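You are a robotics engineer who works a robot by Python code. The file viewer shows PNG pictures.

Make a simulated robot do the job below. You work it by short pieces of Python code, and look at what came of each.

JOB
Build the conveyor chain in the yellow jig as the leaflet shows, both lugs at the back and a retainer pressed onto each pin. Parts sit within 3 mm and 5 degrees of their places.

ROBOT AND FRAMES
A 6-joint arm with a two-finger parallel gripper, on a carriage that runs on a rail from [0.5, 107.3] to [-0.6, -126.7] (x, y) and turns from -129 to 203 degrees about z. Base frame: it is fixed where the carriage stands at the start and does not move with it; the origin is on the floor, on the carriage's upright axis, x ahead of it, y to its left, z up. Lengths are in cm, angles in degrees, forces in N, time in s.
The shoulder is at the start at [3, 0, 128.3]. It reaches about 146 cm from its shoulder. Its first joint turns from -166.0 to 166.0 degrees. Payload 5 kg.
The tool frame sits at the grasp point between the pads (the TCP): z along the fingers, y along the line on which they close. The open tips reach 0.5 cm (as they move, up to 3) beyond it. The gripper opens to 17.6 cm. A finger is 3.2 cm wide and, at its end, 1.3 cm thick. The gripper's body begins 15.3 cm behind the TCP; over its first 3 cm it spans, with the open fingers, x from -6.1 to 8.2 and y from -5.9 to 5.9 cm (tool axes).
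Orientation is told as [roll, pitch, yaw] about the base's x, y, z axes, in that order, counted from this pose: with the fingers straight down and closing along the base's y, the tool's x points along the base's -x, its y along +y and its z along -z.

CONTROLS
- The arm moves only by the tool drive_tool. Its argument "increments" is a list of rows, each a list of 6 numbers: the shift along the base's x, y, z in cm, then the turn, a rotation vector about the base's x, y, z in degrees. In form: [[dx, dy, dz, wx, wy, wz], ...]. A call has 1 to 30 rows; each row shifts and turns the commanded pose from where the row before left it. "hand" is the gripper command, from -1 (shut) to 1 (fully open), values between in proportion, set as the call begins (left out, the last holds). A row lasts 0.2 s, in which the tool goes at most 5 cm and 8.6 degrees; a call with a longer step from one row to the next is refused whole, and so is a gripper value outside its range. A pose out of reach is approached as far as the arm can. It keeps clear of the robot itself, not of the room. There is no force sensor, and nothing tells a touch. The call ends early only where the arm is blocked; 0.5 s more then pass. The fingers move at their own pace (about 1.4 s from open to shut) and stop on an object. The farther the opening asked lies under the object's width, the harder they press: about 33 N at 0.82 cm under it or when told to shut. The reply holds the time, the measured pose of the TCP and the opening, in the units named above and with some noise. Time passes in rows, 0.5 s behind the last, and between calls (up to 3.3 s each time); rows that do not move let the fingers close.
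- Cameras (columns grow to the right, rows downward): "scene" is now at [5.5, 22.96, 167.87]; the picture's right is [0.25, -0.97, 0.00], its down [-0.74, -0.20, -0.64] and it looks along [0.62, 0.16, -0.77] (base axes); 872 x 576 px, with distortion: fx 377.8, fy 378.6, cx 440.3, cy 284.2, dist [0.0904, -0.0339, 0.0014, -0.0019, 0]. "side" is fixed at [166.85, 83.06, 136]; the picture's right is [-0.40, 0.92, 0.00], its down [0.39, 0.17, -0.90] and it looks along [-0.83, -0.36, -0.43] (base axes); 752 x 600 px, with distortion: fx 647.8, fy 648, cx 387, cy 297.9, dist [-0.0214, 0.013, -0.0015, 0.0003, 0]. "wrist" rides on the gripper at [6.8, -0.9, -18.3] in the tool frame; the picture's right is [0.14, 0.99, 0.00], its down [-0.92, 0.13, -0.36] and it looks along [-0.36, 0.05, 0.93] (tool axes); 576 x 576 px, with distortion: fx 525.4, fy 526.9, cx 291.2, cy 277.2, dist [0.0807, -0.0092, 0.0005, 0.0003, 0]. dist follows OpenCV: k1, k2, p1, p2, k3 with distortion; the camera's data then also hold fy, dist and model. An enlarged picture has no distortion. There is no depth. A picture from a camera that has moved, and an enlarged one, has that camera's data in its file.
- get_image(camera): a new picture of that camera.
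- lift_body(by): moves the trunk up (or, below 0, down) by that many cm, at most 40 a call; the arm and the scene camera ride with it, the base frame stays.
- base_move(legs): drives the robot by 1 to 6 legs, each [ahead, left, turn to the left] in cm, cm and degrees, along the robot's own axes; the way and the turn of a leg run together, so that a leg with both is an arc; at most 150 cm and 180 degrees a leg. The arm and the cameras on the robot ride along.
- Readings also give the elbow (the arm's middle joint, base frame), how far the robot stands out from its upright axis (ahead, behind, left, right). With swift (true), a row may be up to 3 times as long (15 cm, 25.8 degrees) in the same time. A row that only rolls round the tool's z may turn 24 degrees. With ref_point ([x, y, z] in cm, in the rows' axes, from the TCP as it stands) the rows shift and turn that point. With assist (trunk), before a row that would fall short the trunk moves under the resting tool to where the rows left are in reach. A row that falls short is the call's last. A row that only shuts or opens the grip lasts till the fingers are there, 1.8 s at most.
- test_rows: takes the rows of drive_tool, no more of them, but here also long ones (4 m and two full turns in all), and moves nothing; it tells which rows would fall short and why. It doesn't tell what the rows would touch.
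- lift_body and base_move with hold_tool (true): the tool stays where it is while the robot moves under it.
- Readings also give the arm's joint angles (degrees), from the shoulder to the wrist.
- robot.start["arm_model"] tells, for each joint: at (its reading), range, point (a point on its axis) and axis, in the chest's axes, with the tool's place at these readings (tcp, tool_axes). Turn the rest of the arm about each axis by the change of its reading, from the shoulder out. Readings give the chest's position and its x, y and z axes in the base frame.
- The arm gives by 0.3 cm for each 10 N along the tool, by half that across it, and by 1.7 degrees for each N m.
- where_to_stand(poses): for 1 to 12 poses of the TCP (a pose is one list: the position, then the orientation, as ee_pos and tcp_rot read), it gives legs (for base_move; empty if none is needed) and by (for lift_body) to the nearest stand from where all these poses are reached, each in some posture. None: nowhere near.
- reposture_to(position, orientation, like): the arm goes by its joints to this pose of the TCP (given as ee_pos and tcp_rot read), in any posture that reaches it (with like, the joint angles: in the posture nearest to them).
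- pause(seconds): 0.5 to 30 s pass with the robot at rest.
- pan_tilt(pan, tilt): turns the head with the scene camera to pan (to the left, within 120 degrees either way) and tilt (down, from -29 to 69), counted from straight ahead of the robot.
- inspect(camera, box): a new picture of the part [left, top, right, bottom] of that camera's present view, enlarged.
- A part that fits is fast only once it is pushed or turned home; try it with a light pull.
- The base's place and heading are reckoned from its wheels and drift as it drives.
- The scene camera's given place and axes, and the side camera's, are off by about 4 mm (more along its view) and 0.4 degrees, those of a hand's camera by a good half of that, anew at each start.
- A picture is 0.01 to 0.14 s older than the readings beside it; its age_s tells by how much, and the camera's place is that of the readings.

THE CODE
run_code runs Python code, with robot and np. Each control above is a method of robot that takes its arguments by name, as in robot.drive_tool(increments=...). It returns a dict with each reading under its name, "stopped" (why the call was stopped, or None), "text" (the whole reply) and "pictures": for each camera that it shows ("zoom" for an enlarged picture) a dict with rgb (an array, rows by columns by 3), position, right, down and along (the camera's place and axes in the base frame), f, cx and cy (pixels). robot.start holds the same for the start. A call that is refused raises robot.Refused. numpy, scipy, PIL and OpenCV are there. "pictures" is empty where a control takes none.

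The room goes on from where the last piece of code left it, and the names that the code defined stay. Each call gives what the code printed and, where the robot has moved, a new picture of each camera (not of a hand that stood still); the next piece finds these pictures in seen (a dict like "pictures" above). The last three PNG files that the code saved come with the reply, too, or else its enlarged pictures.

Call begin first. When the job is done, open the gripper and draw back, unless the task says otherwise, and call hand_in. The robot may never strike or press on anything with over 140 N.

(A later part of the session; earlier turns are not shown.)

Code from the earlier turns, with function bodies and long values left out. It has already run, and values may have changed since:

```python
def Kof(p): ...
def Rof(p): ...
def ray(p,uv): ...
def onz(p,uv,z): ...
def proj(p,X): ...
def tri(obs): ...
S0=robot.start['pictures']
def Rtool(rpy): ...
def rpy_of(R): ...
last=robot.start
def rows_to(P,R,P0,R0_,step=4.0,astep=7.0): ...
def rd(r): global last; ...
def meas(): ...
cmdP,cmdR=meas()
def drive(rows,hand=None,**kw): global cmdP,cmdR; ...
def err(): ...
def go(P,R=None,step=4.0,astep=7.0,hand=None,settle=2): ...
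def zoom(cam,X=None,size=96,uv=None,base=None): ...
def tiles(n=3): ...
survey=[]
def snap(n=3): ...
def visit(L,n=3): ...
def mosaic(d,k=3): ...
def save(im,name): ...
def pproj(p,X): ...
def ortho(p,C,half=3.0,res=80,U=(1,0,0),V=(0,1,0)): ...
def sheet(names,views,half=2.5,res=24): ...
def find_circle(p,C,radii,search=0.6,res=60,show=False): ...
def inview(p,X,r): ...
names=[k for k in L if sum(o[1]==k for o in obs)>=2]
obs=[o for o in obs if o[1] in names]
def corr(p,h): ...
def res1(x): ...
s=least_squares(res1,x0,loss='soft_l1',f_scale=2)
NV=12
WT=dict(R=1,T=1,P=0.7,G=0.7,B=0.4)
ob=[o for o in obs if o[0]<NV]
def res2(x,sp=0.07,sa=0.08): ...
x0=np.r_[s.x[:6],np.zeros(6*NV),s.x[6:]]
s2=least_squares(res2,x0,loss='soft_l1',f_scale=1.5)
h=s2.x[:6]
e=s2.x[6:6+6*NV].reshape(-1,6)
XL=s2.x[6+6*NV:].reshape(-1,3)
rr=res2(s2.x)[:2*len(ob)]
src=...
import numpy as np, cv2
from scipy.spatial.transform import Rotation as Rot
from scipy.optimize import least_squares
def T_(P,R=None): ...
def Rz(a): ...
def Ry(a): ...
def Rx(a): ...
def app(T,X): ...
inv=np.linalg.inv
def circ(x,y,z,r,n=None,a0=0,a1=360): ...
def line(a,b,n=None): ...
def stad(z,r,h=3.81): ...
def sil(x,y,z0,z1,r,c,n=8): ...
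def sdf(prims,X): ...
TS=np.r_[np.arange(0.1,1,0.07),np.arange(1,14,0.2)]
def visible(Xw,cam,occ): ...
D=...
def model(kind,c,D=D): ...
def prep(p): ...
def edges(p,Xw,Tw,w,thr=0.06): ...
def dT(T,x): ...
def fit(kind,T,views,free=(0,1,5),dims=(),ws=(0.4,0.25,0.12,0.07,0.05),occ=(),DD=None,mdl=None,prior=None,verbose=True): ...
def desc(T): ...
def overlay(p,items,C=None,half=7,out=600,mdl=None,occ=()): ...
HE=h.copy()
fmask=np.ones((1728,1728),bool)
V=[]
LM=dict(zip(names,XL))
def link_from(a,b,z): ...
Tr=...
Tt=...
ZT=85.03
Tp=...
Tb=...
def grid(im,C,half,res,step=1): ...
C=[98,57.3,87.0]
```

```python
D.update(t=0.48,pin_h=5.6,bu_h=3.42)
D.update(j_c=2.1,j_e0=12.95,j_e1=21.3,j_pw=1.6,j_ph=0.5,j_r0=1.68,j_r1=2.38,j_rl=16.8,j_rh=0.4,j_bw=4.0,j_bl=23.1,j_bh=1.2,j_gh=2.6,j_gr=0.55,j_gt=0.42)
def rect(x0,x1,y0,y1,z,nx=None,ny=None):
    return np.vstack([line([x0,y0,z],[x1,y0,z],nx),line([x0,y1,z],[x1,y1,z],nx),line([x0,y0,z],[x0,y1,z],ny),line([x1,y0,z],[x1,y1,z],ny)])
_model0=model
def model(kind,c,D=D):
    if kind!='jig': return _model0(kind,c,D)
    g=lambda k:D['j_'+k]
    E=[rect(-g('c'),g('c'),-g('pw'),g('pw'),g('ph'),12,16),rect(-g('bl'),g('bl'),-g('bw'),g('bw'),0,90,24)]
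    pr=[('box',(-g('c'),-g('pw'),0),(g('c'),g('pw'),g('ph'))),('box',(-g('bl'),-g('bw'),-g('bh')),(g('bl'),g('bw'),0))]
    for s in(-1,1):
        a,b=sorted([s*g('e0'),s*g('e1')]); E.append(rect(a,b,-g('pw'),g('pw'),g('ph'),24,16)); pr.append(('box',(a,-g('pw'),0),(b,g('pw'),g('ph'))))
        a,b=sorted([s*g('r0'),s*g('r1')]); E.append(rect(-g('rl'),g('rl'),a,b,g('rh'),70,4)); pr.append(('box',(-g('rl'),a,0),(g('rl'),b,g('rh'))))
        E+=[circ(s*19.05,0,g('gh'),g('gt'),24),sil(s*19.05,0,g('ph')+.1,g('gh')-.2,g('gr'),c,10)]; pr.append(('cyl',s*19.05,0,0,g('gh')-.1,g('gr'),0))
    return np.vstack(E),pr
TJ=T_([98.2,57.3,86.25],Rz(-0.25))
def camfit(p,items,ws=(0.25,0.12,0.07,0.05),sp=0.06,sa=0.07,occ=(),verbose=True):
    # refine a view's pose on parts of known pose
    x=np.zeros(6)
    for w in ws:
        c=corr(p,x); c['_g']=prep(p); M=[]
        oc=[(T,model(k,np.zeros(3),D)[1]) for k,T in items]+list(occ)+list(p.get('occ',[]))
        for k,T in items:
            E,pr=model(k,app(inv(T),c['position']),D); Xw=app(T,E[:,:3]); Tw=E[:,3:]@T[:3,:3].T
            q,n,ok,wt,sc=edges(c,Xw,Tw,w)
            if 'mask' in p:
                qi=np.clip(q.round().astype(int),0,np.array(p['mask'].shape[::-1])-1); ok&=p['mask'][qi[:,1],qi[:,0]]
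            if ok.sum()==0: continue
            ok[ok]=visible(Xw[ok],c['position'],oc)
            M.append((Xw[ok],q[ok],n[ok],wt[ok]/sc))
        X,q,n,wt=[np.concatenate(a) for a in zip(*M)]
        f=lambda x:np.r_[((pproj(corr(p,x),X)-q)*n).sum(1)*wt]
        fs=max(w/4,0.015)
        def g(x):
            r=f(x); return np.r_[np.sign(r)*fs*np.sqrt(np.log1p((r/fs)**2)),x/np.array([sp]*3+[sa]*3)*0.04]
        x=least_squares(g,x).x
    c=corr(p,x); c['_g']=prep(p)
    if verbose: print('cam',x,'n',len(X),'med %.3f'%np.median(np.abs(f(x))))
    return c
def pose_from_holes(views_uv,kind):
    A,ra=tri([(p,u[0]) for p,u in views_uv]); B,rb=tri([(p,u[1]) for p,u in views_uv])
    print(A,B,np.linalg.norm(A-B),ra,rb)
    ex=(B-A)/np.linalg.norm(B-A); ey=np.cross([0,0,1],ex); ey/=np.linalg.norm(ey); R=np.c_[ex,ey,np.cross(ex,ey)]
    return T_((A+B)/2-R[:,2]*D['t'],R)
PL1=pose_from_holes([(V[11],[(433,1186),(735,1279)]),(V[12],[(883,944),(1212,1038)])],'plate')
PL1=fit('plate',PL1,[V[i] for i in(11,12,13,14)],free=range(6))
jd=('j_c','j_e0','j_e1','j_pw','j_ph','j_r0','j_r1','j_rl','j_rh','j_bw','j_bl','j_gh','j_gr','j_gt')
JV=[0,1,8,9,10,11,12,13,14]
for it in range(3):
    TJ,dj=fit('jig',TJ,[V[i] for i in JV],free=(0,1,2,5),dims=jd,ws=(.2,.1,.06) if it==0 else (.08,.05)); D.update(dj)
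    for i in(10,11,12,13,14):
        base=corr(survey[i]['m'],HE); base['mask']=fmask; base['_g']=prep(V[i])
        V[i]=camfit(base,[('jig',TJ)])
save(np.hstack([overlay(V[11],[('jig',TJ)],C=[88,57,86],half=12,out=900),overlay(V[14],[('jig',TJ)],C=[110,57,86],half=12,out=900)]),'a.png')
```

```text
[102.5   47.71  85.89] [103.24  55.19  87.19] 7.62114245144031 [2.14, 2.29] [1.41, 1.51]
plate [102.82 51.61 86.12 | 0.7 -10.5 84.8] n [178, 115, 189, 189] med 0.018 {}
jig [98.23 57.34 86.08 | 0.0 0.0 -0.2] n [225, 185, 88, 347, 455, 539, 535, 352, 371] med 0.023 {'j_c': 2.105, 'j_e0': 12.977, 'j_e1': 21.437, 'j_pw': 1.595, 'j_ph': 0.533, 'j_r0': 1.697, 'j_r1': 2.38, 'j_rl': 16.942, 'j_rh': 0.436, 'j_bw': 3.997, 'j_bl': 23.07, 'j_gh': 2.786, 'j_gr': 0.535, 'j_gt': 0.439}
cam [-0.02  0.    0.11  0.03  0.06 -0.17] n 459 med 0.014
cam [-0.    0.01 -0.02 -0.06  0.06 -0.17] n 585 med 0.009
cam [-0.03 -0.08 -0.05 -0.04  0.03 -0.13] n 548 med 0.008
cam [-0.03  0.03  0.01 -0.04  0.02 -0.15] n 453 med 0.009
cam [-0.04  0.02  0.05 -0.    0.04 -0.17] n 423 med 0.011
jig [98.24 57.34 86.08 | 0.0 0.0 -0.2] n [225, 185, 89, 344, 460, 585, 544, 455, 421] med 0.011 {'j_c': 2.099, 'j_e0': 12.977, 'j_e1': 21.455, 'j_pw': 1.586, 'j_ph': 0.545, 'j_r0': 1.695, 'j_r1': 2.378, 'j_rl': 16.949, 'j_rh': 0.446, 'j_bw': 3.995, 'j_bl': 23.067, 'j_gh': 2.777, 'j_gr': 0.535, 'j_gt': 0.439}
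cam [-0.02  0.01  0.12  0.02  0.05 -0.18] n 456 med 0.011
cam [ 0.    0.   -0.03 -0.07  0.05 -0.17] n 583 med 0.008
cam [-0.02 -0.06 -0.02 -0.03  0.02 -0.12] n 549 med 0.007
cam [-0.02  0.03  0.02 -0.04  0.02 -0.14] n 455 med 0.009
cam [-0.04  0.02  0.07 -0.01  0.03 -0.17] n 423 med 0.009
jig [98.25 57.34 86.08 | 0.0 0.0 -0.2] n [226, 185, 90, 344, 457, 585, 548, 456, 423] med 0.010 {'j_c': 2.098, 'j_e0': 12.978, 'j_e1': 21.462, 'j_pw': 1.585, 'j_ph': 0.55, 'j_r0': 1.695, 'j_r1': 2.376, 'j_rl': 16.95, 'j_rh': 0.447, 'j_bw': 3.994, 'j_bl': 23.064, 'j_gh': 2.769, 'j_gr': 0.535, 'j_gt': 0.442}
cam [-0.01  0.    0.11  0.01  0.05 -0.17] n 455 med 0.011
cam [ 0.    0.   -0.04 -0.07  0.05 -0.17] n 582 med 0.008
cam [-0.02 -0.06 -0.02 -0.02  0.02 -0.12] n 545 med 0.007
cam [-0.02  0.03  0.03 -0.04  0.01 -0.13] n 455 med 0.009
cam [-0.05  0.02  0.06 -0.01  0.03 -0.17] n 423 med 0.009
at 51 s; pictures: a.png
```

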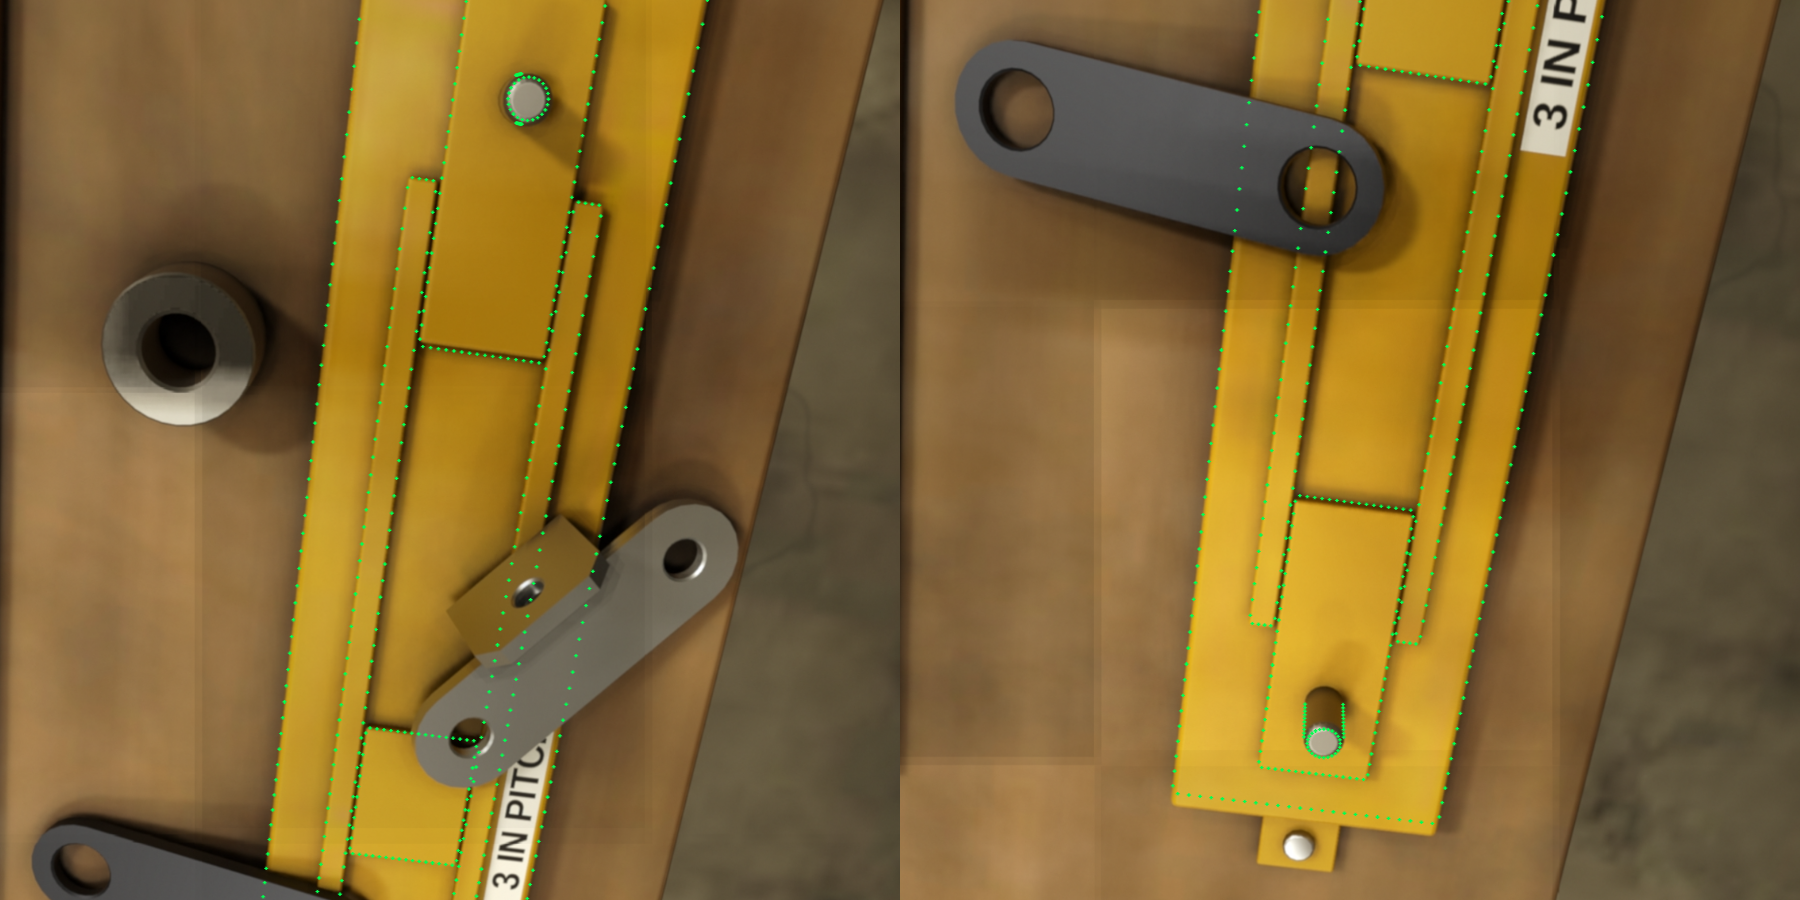

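```python
D['j_bl']=23.4
parts={}
def vis_views(T,r=3,idx=None):
    out=[]
    for i,p in enumerate(V):
        if idx is not None and i not in idx: continue
        uv=pproj(p,T[:3,3])
        if 40<uv[0]<1690 and 40<uv[1]<1620 and fmask[int(uv[1]),int(uv[0])]: out.append(p)
    return out
LM['T3']=onz(V[2],(598,1158),85.9)
for k in ['R1','R2','R3','R4','R5','R6']: parts[k]=['roller',T_([*LM[k][:2],ZT])]
for k in ['T1','T2','T3','T4']: parts[k]=['ret',T_([*LM[k][:2],ZT])]
for k in ['B1','B2','B3']: parts[k]=['bush',link_from(LM[k+'a'],LM[k+'b'],ZT)]
parts['P1']=['pin',link_from(LM['P1a'],LM['P1b'],ZT)]
parts['P2']=['pin',link_from(LM['P2a'],onz(V[3],(277*3,338*3),90.63),ZT)]
for k,(kind,T) in parts.items():
    print(k,end=' '); parts[k][1]=fit(kind,T,vis_views(T),free=(0,1,5) if kind in('pin','bush') else (0,1))
a=onz(V[2],(632,922),85.5); b=onz(V[2],(952,1002),85.5)
T=link_from(a,b,ZT); print(desc(T))
print(app(inv(T),onz(V[2],[(750,806),(918,850)],85.03)))
parts['L2']=['lug',T]
save(np.hstack([overlay(V[i],[('lug',T)]) for i in(2,3,7)]),'a.png')
```

```text
R1 roller [48.95 60.37 85.03 | 0.0 0.0 0.0] n [116, 50, 118, 54] med 0.015 {}
R2 roller [50.30 54.40 85.03 | 0.0 0.0 0.0] n [88, 119, 120, 115, 66, 115] med 0.013 {}
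R3 roller [51.76 44.01 85.03 | 0.0 0.0 0.0] n [109, 113, 102, 115, 116, 114, 113, 111] med 0.012 {}
R4 roller [70.52 35.25 85.03 | 0.0 0.0 0.0] n [63, 115, 113, 119, 115, 117, 112, 115, 86, 47] med 0.007 {}
R5 roller [86.05 49.92 85.03 | 0.0 0.0 0.0] n [79, 45, 74, 100, 118, 116, 116, 112, 119] med 0.016 {}
R6 roller [51.32 14.22 85.03 | 0.0 0.0 0.0] n [111, 119] med 0.013 {}
T1 ret [54.01 20.47 85.03 | 0.0 0.0 0.0] n [95, 119] med 0.012 {}
T2 ret [58.43 14.34 85.03 | 0.0 0.0 0.0] n [116, 120] med 0.010 {}
T3 ret [72.91 17.51 85.03 | 0.0 0.0 0.0] n [113, 104] med 0.010 {}
T4 ret [81.95 29.16 85.03 | 0.0 0.0 0.0] n [114, 118, 119, 113] med 0.009 {}
B1 bush [60.65 60.25 85.03 | 0.0 0.0 18.9] n [258, 175, 266, 264, 263] med 0.011 {}
B2 bush [62.40 44.94 85.03 | 0.0 0.0 18.3] n [260, 268, 265, 255, 241, 242, 222, 237, 261] med 0.009 {}
B3 bush [53.06 28.66 85.03 | 0.0 0.0 4.4] n [194, 251, 257, 108, 263, 177] med 0.011 {}
P1 pin [65.71 52.52 85.03 | 0.0 0.0 -11.4] n [250, 177, 248, 242, 244, 248, 244, 246] med 0.011 {}
P2 pin [60.18 36.22 85.03 | 0.0 0.0 16.2] n [249, 187, 245, 203, 132, 247, 233, 241, 145] med 0.012 {}
[67.30 21.61 85.03 | 0.0 0.0 81.8]
[[-1.9   3.27  0.  ]
 [ 2.04  3.27  0.  ]]
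at 51 s; pictures: a.png
```

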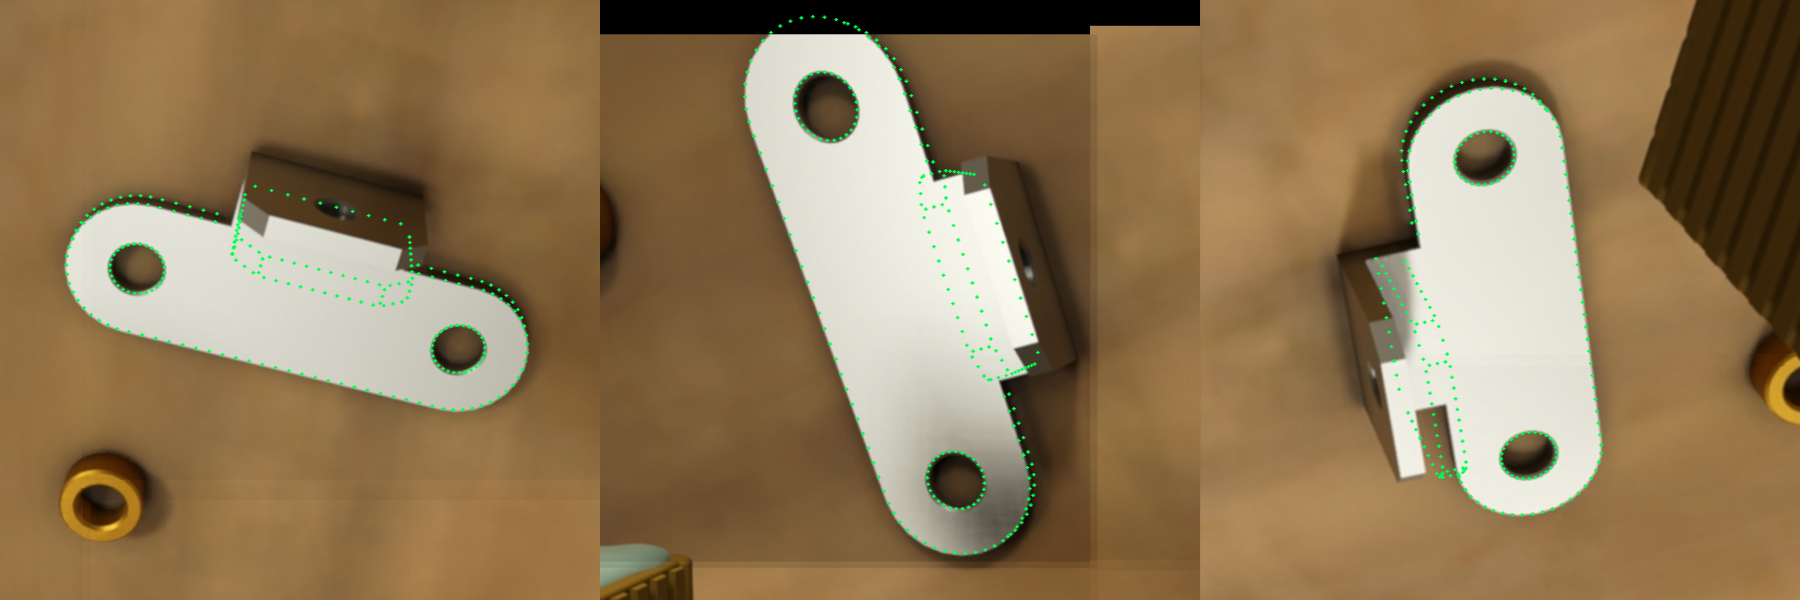

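```python
D.update(lg_y0=2.75,lg_y1=3.25,lg_h=3.7,lg_w=1.9,lg_c=0.5,lg_hole=0.66)
T,dl=fit('lug',T,[V[i] for i in(1,2,3,7)],free=(0,1,5),dims=('lg_y0','lg_y1','lg_h','lg_w','lg_c','lg_hole'),ws=(.3,.2,.12,.07,.05)); D.update(dl); parts['L2'][1]=T
L1=pose_from_holes([(V[11],[(926,1019),(1195,795)]),(V[10],[pproj(V[10],onz(V[11],(926,1019),87.3)),pproj(V[10],onz(V[11],(1195,795),85.9))])],'lug')
L1=fit('lug',L1,[V[i] for i in(9,10,11,12,13)],free=range(6),ws=(.5,.3,.2,.1,.06,.05)); parts['L1']=['lug',L1]
PL1,dp=fit('plate',PL1,[V[i] for i in(11,12,13,14)],free=range(6),dims=('pl_hole','rp'),ws=(.1,.06,.05)); D['pl_hole']=dp['pl_hole']; parts['I1']=['plate',PL1]
def pose2(A,B):
    ex=(B-A)/np.linalg.norm(B-A); ey=np.cross([0,0,1],ex); ey/=np.linalg.norm(ey); R=np.c_[ex,ey,np.cross(ex,ey)]
    print(np.linalg.norm(A-B)); return T_((A+B)/2-R[:,2]*D['t'],R)
I2=pose2(onz(V[12],(196,790),86.0),onz(V[12],(463,662),87.8)); I3=pose2(onz(V[12],(218,1107),87.2),onz(V[12],(531,1241),87.2))
I2=fit('plate',I2,[V[12]],free=range(6)); I3=fit('plate',I3,[V[12]],free=range(6))
I2=fit('plate',I2,vis_views(I2),free=range(6),ws=(.2,.1,.06)); I3=fit('plate',I3,vis_views(I3),free=range(6),ws=(.2,.1,.06))
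parts['I2']=['plate',I2];parts['I3']=['plate',I3]
save(np.vstack([np.hstack([overlay(V[i],[('lug',T)]) for i in(2,3,7)]),np.hstack([overlay(V[i],[('lug',L1)]) for i in(10,11,13)]),np.hstack([overlay(V[12],[('plate',t)]) for t in(PL1,I2,I3)])]),'a.png')
```

```text
lug [67.33 21.63 85.03 | 0.0 0.0 81.7] n [91, 235, 217, 240] med 0.011 {'lg_y0': 2.816, 'lg_y1': 3.32, 'lg_h': 3.398, 'lg_w': 2.006, 'lg_c': 0.594, 'lg_hole': 0.64}
[95.72 58.69 87.3 ] [90.22 63.85 85.9 ] 7.6727019862446655 [0.0, 0.0] [0.0, 0.0]
lug [92.91 61.09 86.31 | 10.2 9.6 137.2] n [218, 238, 233, 154, 171] med 0.012 {}
plate [102.86 51.58 86.10 | 0.2 -10.6 85.0] n [190, 183, 192, 187] med 0.009 {'pl_hole': 0.962, 'rp': 1.591}
7.476946839039089
7.650046614477228
plate [98.68 35.66 86.53 | -10.7 -15.1 124.9] n [168] med 0.005 {}
plate [109.19 36.98 86.78 | -0.5 -0.3 69.7] n [189] med 0.006 {}
plate [98.66 35.66 86.60 | -10.3 -15.0 124.8] n [116, 167, 187] med 0.009 {}
plate [109.12 37.00 86.88 | -0.2 -0.2 69.6] n [189, 186] med 0.009 {}
at 51 s; pictures: a.png
```

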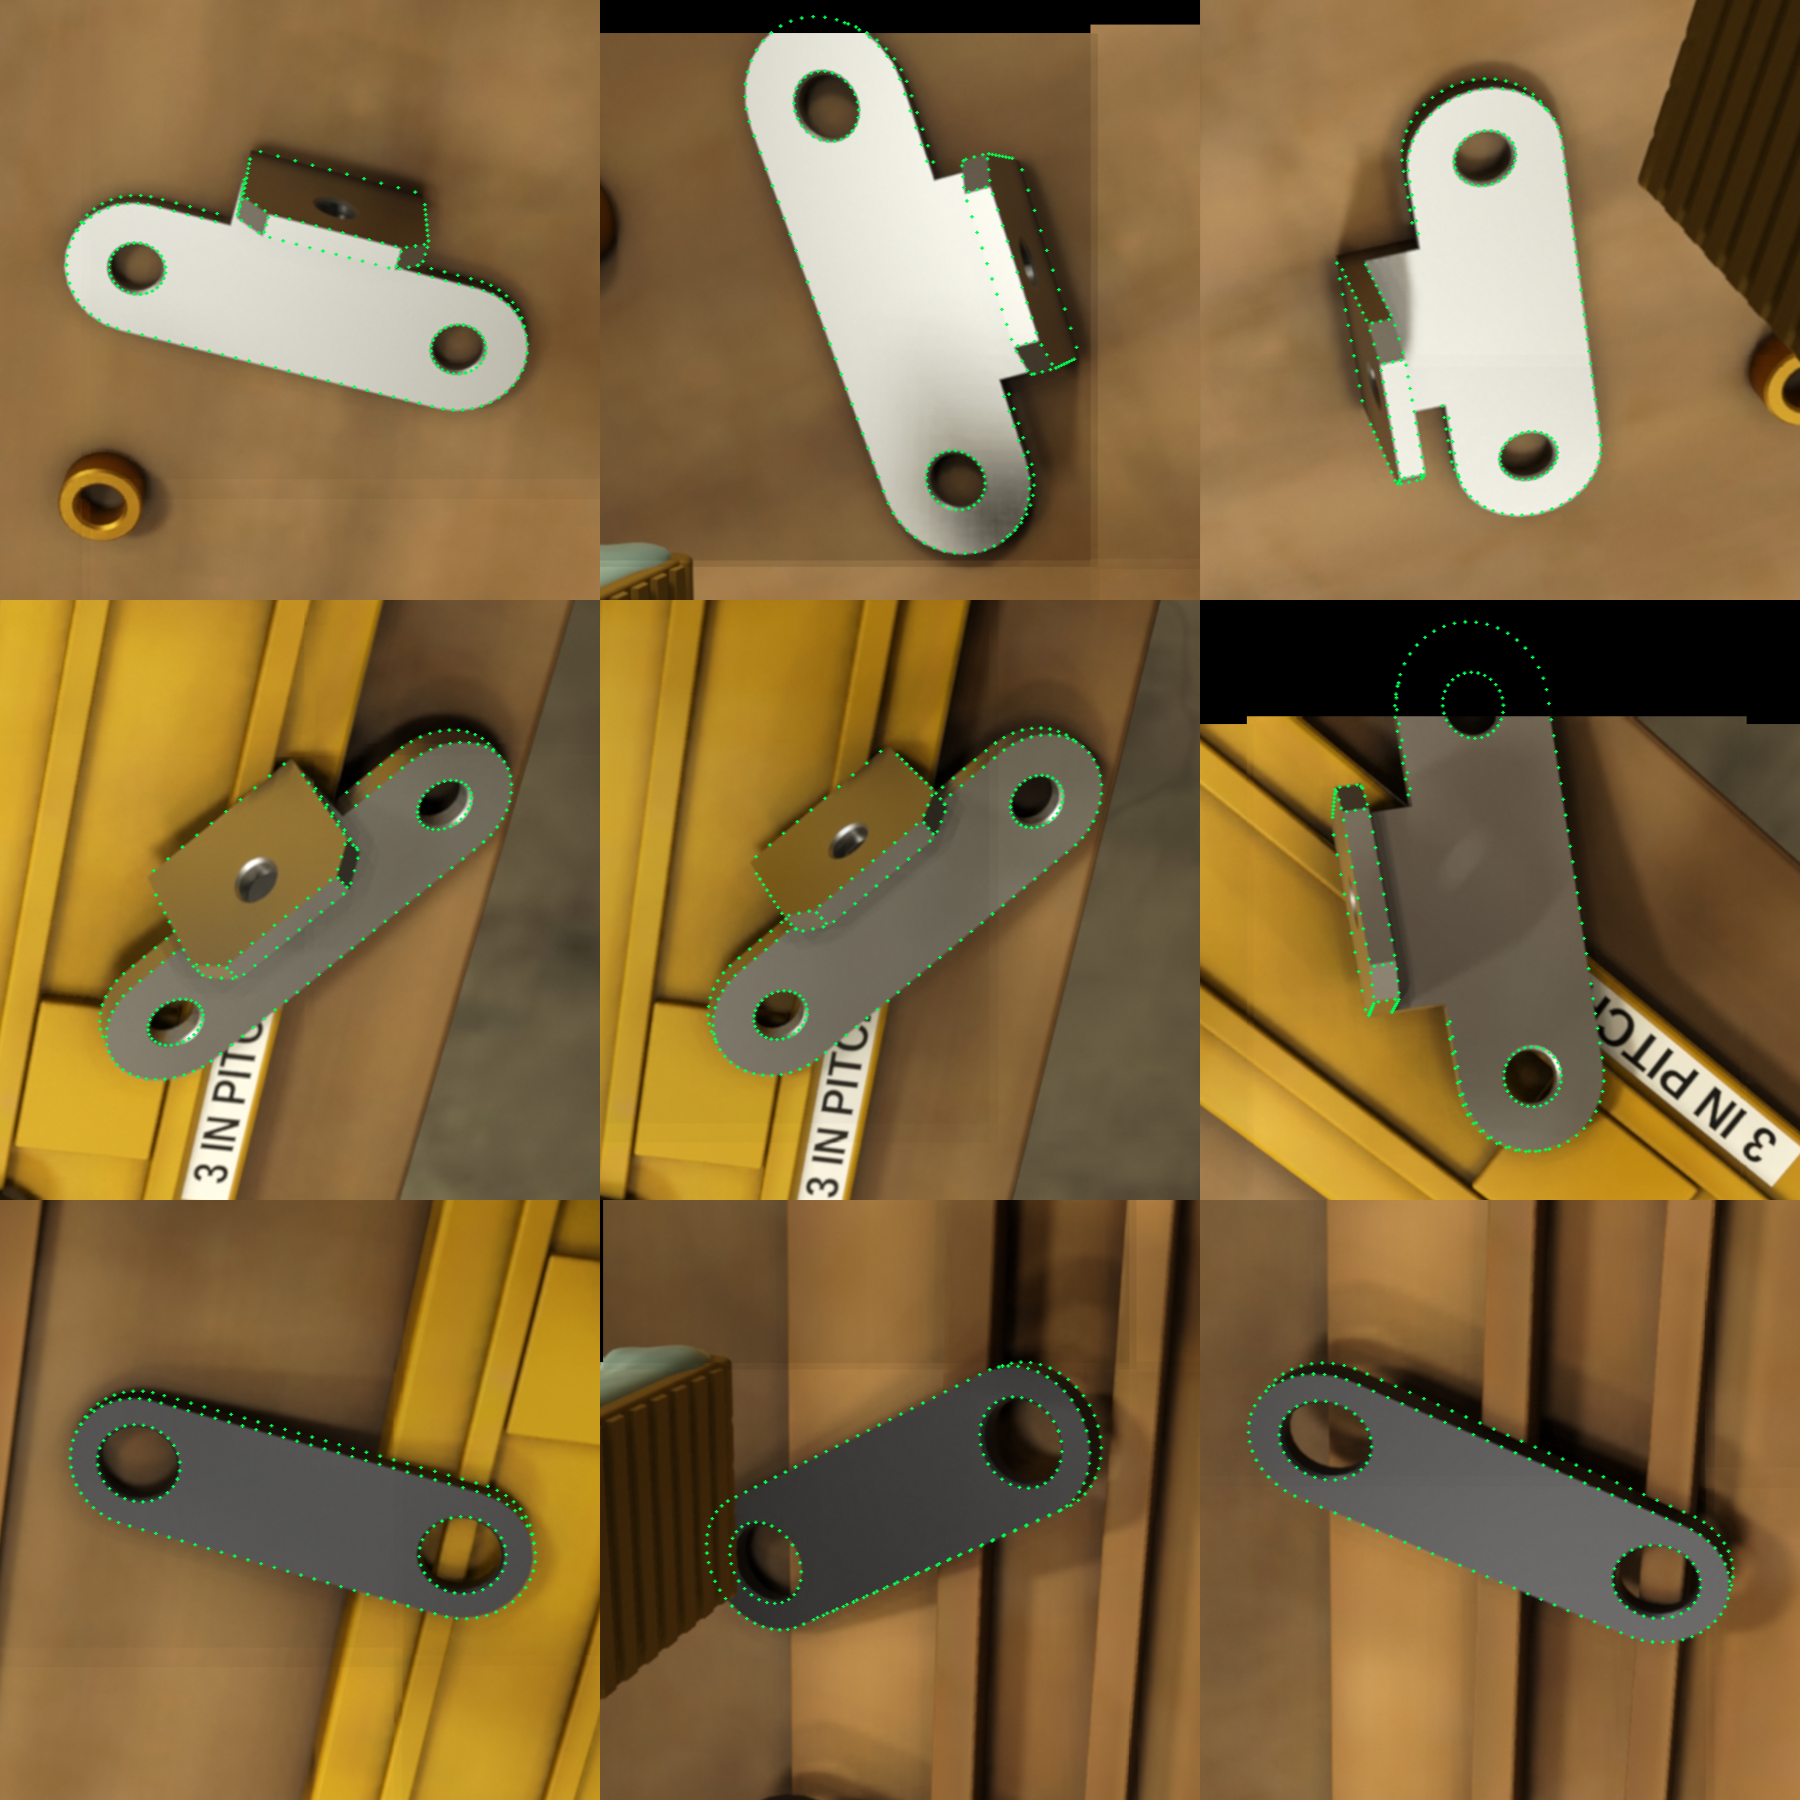

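```python
TJ,dj=fit('jig',TJ,[V[i] for i in JV],free=(0,1,2,5),dims=jd,ws=(.1,.06,.05)); D.update(dj)
parts['J']=['jig',TJ]
def camT(p): return T_(np.array(p['position'],float),Rof(p))
def setcam(p,T):
    q=dict(p); q['position']=T[:3,3].copy(); q['right'],q['down'],q['along']=T[:3,:3].T; return q
def avgT(Ts,w=None):
    return T_(np.average([T[:3,3] for T in Ts],0,w),Rot.from_matrix([T[:3,:3] for T in Ts]).mean(w).as_matrix())
def diffT(A,B): return np.r_[A[:3,3]-B[:3,3],Rot.from_matrix(A[:3,:3]@B[:3,:3].T).as_rotvec(degrees=True)]
MN=avgT([inv(T_(d['ee'],Rtool(d['rpy'])))@camT(d['w']) for d in survey]); print(desc(MN))
MN[:3,3]=[6.8,-0.94,-18.28]
M_ee=[T_(d['ee'],Rtool(d['rpy'])) for d in survey]; M_cam=[camT(d['w'])@inv(MN) for d in survey]
MT=MN@T_(HE[:3],Rot.from_rotvec(HE[3:],degrees=True).as_matrix())
TT=[camT(v)@inv(MT) for v in V]
keys=list(parts)
fr={k:(list(range(6)) if k in('I1','I2','I3','L1') else [0,1,2,5] if k=='J' else [0,1,5] if parts[k][0] in('pin','bush','lug') else [0,1]) for k in keys}
flat=[k for k in keys if 2 not in fr[k]]
for w in (0.12,0.07,0.05):
    M=[]
    oc=[(T,model(kd,np.zeros(3),D)[1]) for kd,T in parts.values()]
    for i,p in enumerate(V):
        for j,k in enumerate(keys):
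            kd,T=parts[k]
            E,pr=model(kd,app(inv(T),p['position']),D); Xw=app(T,E[:,:3]); Tw=E[:,3:]@T[:3,:3].T
            if np.min((Xw-p['position'])@p['along'])<3: continue
            q,n,ok,wt,sc=edges(p,Xw,Tw,w); qi=np.clip(q.round().astype(int),0,1727); ok&=fmask[qi[:,1],qi[:,0]]
            if ok.sum()<20: continue
            near=[o for o in oc if np.linalg.norm(o[0][:3,3]-T[:3,3])<14]
            ok[ok]=visible(Xw[ok],p['position'],near)
            M.append((np.full(ok.sum(),i),np.full(ok.sum(),j),E[ok,:3],q[ok],n[ok],wt[ok]/sc))
    vi,pj,Xo,q,n,wt=[np.concatenate(a) for a in zip(*M)]
    nv=len(V); off=np.cumsum([7+6*nv]+[len(fr[k]) for k in keys])
    def unpack(x):
        mt=MT@dT(np.eye(4),x[:6]); tt=[dT(TT[i],x[7+6*i:13+6*i]) for i in range(nv)]; pp=[]
        for j,k in enumerate(keys):
            y=np.zeros(6); y[fr[k]]=x[off[j]:off[j+1]]
            if k in flat: y[2]=x[6]
            pp.append(dT(parts[k][1],y))
        return mt,tt,pp
    fs=0.015
    def f(x,raw=False):
        mt,tt,pp=unpack(x); A=np.array([[inv(t@mt)@P for P in pp] for t in tt])[vi,pj]
        c=np.einsum('nij,nj->ni',A[:,:3,:3],Xo)+A[:,:3,3]
        uv=c[:,:2]/c[:,2:]*V[0]['f']+[V[0]['cx'],V[0]['cy']]
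        r=((uv-q)*n).sum(1)*wt
        if raw: return r
        sg=np.array([.06]*3+[.07]*3)
        return np.r_[np.sign(r)*fs*np.sqrt(np.log1p((r/fs)**2))/0.05,np.concatenate([np.r_[diffT(tt[i],M_ee[i])/sg,diffT(tt[i],M_cam[i])/sg] for i in range(nv)]),diffT(mt,MN)/0.3]
    s=least_squares(f,np.zeros(off[-1]),max_nfev=8)
    print(w,len(q),np.median(np.abs(f(s.x,True))))
    MT,TT,pp=unpack(s.x)
    for k,P in zip(keys,pp): parts[k][1]=P
    V=[setcam(v,t@MT) for v,t in zip(V,TT)]
print('mount',diffT(MT,MN))
for k in keys: print(k,desc(parts[k][1]))
np.set_printoptions(precision=3)
for nm,A in(('ee',M_ee),('cam',M_cam),('avg',[avgT([a,b]) for a,b in zip(M_ee,M_cam)]),('cmd',[T_(d['cmdP'],d['cmdR']) for d in survey])):
    dd=np.array([diffT(t,a) for t,a in zip(TT,A)]); print(nm,dd.mean(0),dd.std(0))
print(dd)
np.set_printoptions(precision=2)
```

```text
jig [98.26 57.34 86.10 | 0.0 0.0 -0.2] n [243, 199, 113, 358, 469, 584, 561, 456, 447] med 0.010 {'j_c': 2.093, 'j_e0': 12.981, 'j_e1': 21.468, 'j_pw': 1.586, 'j_ph': 0.529, 'j_r0': 1.695, 'j_r1': 2.377, 'j_rl': 16.955, 'j_rh': 0.429, 'j_bw': 3.991, 'j_bl': 23.42, 'j_gh': 2.741, 'j_gr': 0.535, 'j_gt': 0.443}
[6.81 -0.97 -18.27 | -21.3 0.0 82.1]
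0.12 22523 0.008614005295845733
0.07 22280 0.008224802165196946
0.05 22028 0.00802374175470636
mount [-0.11 -0.06  0.19 -0.24 -0.08 -0.04]
R1 [48.97 60.32 84.91 | 0.0 0.0 0.0]
R2 [50.32 54.36 84.91 | 0.0 0.0 0.0]
R3 [51.80 43.99 84.91 | 0.0 0.0 0.0]
R4 [70.56 35.28 84.91 | 0.0 0.0 0.0]
R5 [86.03 49.95 84.91 | 0.0 0.0 0.0]
R6 [51.43 14.25 84.91 | 0.0 0.0 0.0]
T1 [54.09 20.49 84.91 | 0.0 0.0 0.0]
T2 [58.52 14.38 84.91 | 0.0 0.0 0.0]
T3 [72.96 17.57 84.91 | 0.0 0.0 0.0]
T4 [81.99 29.23 84.91 | 0.0 0.0 0.0]
B1 [60.65 60.22 84.91 | 0.0 0.0 19.0]
B2 [62.43 44.95 84.91 | 0.0 0.0 18.5]
B3 [53.13 28.66 84.91 | 0.0 0.0 4.6]
P1 [65.72 52.52 84.91 | 0.0 0.0 -11.3]
P2 [60.23 36.23 84.91 | 0.0 0.0 16.3]
L2 [67.39 21.66 84.91 | 0.0 0.0 81.8]
L1 [92.90 61.10 86.18 | 10.2 9.6 137.2]
I1 [102.88 51.56 85.90 | 0.5 -10.5 84.9]
I2 [98.64 35.63 86.41 | -10.2 -14.9 124.8]
I3 [109.12 36.97 86.72 | -0.4 -0.1 69.5]
J [98.25 57.34 85.97 | 0.0 0.0 -0.3]
ee [-0.017 -0.011 -0.003  0.01  -0.    -0.   ] [0.055 0.056 0.052 0.06  0.042 0.063]
cam [ 0.017  0.011  0.003  0.002 -0.002  0.001] [0.064 0.054 0.051 0.05  0.04  0.035]
avg [ 0.    -0.     0.     0.006 -0.001  0.   ] [0.036 0.026 0.043 0.033 0.03  0.032]
cmd [ 0.063  0.057 -0.017  0.086  0.1   -0.16 ] [0.083 0.096 0.086 0.208 0.127 0.155]
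[[ 0.016  0.158 -0.176  0.176  0.263 -0.181]
 [ 0.07   0.129 -0.044  0.526  0.246 -0.174]
 [ 0.06   0.069 -0.041  0.37   0.272 -0.185]
 [ 0.197  0.148  0.081 -0.091  0.153 -0.01 ]
 [ 0.052  0.145 -0.003 -0.139 -0.251  0.198]
 [ 0.045  0.046  0.006  0.004  0.155 -0.164]
 [ 0.022  0.003  0.038  0.028  0.027 -0.264]
 [ 0.062  0.037 -0.037  0.064 -0.004 -0.26 ]
 [-0.028 -0.015 -0.079  0.023  0.079 -0.193]
 [ 0.017 -0.034 -0.064 -0.324  0.103  0.019]
 [ 0.204  0.059  0.22   0.227 -0.006 -0.176]
 [ 0.233  0.135 -0.007  0.14   0.169 -0.185]
 [ 0.063  0.21  -0.096  0.328  0.117 -0.131]
 [-0.008 -0.15   0.007 -0.029  0.127 -0.552]
 [-0.066 -0.079 -0.068 -0.013  0.047 -0.148]]
at 51 s; pictures: none, as the robot has not moved
```

```python
def toolT(w=None):
    if w is None: w=robot.get_image(camera='wrist')['pictures']['wrist']
    return avgT([T_(np.array(last['ee_pos']),Rtool(last['tcp_rot'])),camT(w)@inv(MN)])
def tilecam(cam,box,nx,ny):
    l,t,r_,b=box; out=[]
    for j in range(ny):
        for i in range(nx):
            out.append(robot.inspect(camera=cam,box=[l+(r_-l)*i//nx,t+(b-t)*j//ny,l+(r_-l)*(i+1)//nx,t+(b-t)*(j+1)//ny])['pictures']['zoom'])
    return out
def stitch(ts,f=None):
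    f=f or float(np.mean([t['f'] for t in ts]))
    lo=np.min([[-t['cx']*f/t['f'],-t['cy']*f/t['f']] for t in ts],0); hi=np.max([[(t['rgb'].shape[1]-t['cx'])*f/t['f'],(t['rgb'].shape[0]-t['cy'])*f/t['f']] for t in ts],0)
    W,H=np.floor(hi-lo).astype(int); cx,cy=-lo
    acc=np.zeros((H,W,3),np.float32); wt=np.zeros((H,W),np.float32)
    for t in ts:
        s=f/t['f']; M=np.array([[s,0,cx-s*t['cx']],[0,s,cy-s*t['cy']]])
        im=cv2.warpAffine(t['rgb'].astype(np.float32),M,(W,H),flags=cv2.INTER_LINEAR,borderMode=cv2.BORDER_REPLICATE)
        m=cv2.dilate(cv2.warpAffine(np.ones(t['rgb'].shape[:2],np.float32),M,(W,H)),np.ones((3,3)))
        acc+=im*m[...,None]; wt+=m
    t=ts[0]
    return dict(rgb=(acc/np.maximum(wt,1e-6)[...,None]).clip(0,255).astype(np.uint8),position=np.array(t['position']),right=t['right'],down=t['down'],along=t['along'],f=f,cx=cx,cy=cy)
go([60,48,112],[0,0,0])
sm=stitch(tilecam('side',[190,220,565,560],3,4))
items=[tuple(v) for v in parts.values()]
# coarse start from a few marks
print(sm['rgb'].shape)
save(overlay(sm,items,C=[90,48,86],half=26,out=1400),'a.png')
```

```text
(2134, 2260, 3)
at 54 s; pictures: scene, wrist, side, a.png
```

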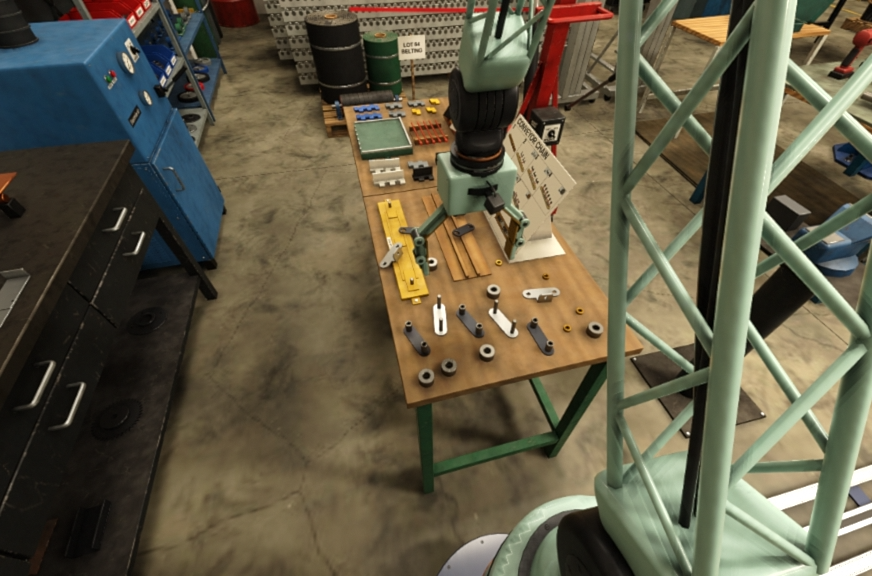

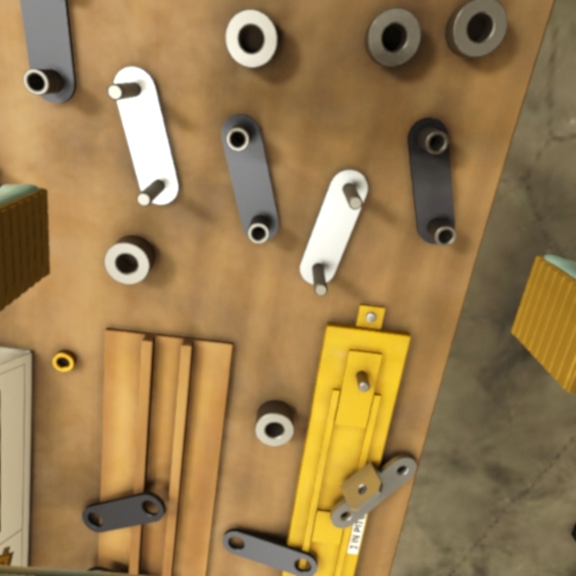

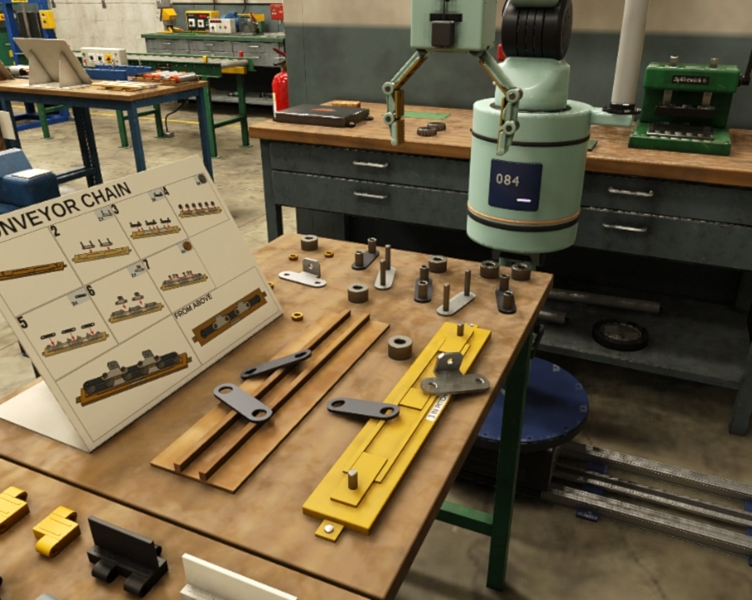

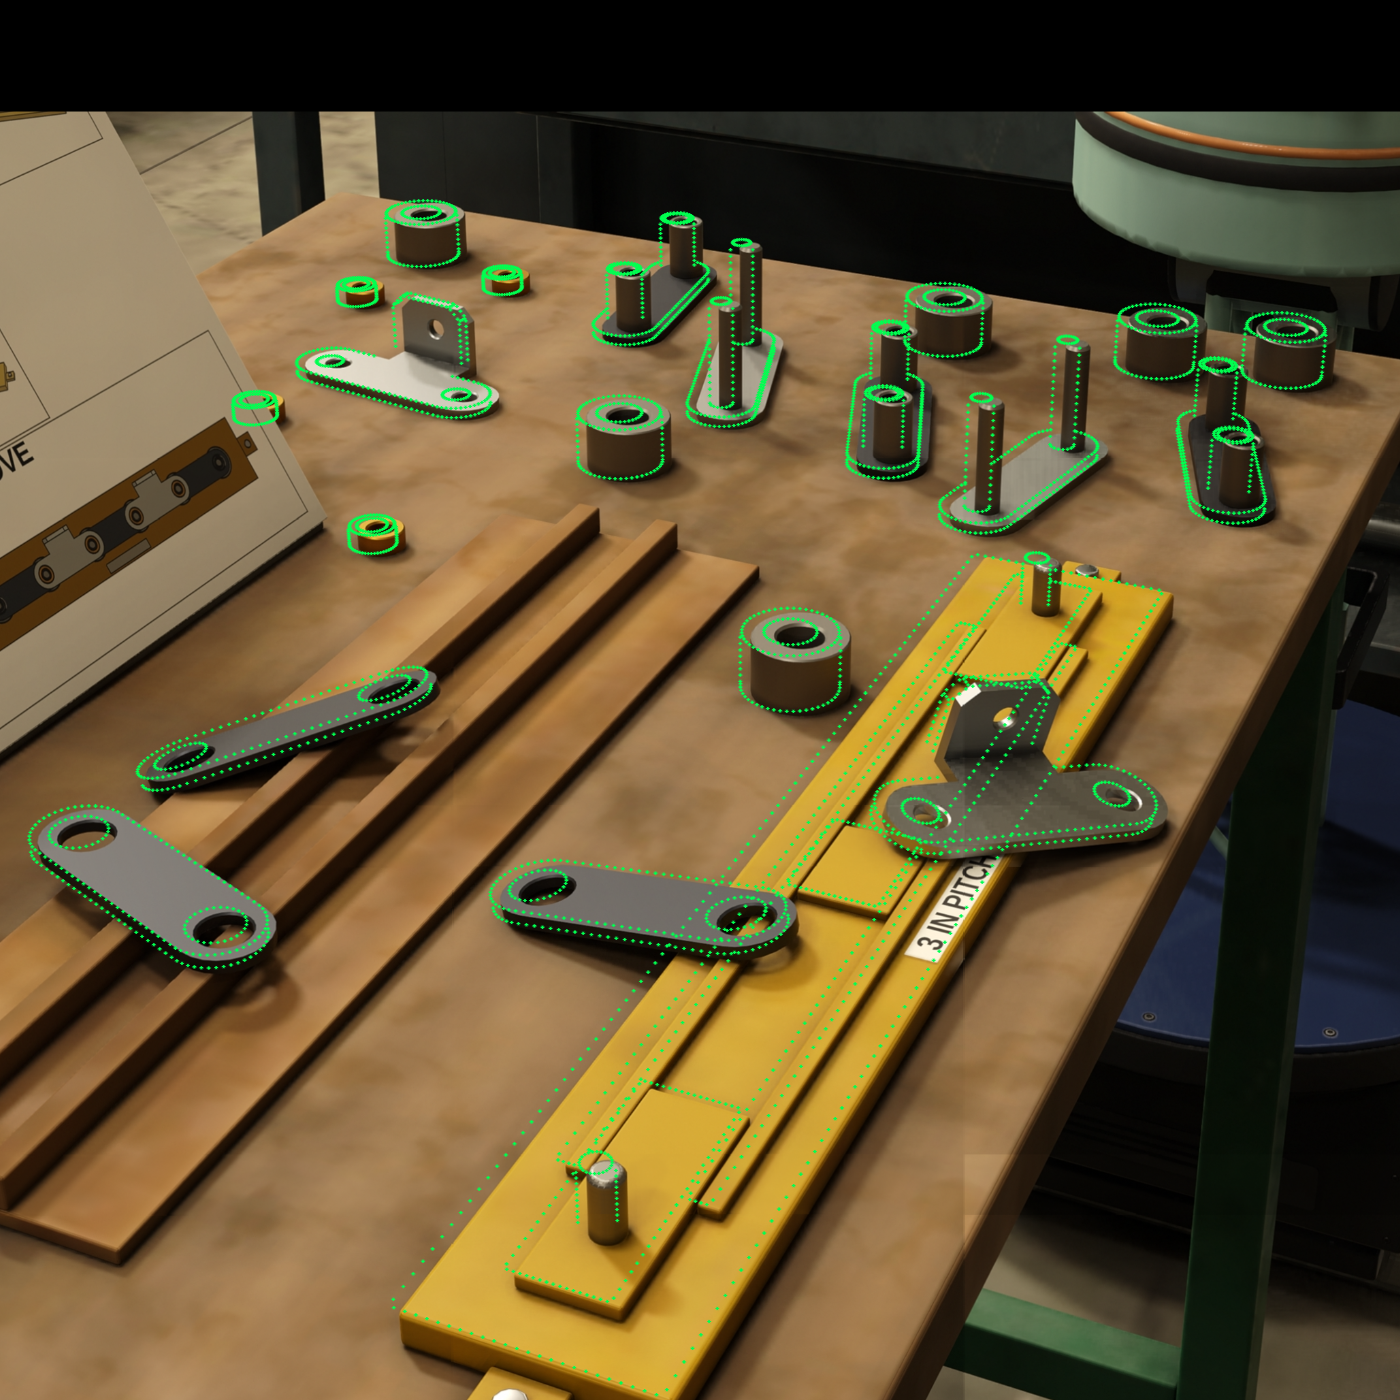

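```python
c=camfit(corr(sm,np.array([-0.32,-0.16,0,0,0,0])),items,ws=(.25,.15,.1,.07,.06),sp=1,sa=1)
c=camfit(c,items,ws=(.1,.07,.06),sp=1,sa=1)
SIDE=camT(c); print(diffT(SIDE,camT(sm)))
sidebase=setcam(S0['side'],SIDE)
def side_at(X,size=126):
    uv=proj(sidebase,X); z=zoom('side',uv=uv,size=size,base=sidebase); return setcam(z,SIDE)
def hand_of(w): return float(np.clip(w/17.6*2-1,-1,1))
def grip(w):
    return drive([[0]*6]*2,hand=hand_of(w))
go([104,56,100],[0,0,0])
fing=[]
for w in (8,5,3.2,2.0,0):
    r=grip(w); r=rd(robot.pause(seconds=0.5)); T=toolT()
    a=robot.inspect(camera='wrist',box=[146,130,434,418])['pictures']['zoom']
    b=side_at(app(T,[0,0,1.5]))
    fing.append((r['grip_width'],T,setcam(a,T@MT),b)); print(w,r['grip_width'],desc(T),diffT(T,T_(cmdP,cmdR)))
save(np.vstack([np.hstack([f[2]['rgb'] for f in fing[1:4]]),np.hstack([f[3]['rgb'][:576,88:664] for f in fing[1:4]])]),'a.png')
```

```text
cam [ 0.11  0.11  0.29  0.05 -0.1  -0.1 ] n 4172 med 0.012
cam [-0. -0.  0. -0.  0. -0.] n 4177 med 0.012
[-0.18 -0.31 -0.08  0.03  0.06  0.14]
8 8.03 [103.76 56.15 100.12 | 180.0 -0.1 179.8] [-0.24  0.15  0.12  0.02  0.14 -0.18]
5 4.97 [103.76 56.15 100.12 | 180.0 -0.1 179.8] [-0.24  0.15  0.12  0.02  0.14 -0.18]
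3.2 3.16 [103.76 56.15 100.11 | 180.0 -0.1 179.8] [-0.24  0.15  0.11  0.02  0.15 -0.18]
2.0 2.03 [103.75 56.15 100.11 | 180.0 -0.1 179.8] [-0.25  0.15  0.11  0.02  0.15 -0.18]
0 0.02 [103.75 56.15 100.11 | 180.0 -0.1 179.8] [-0.25  0.15  0.11  0.02  0.15 -0.18]
at 65 s; pictures: scene, wrist, side, a.png
```

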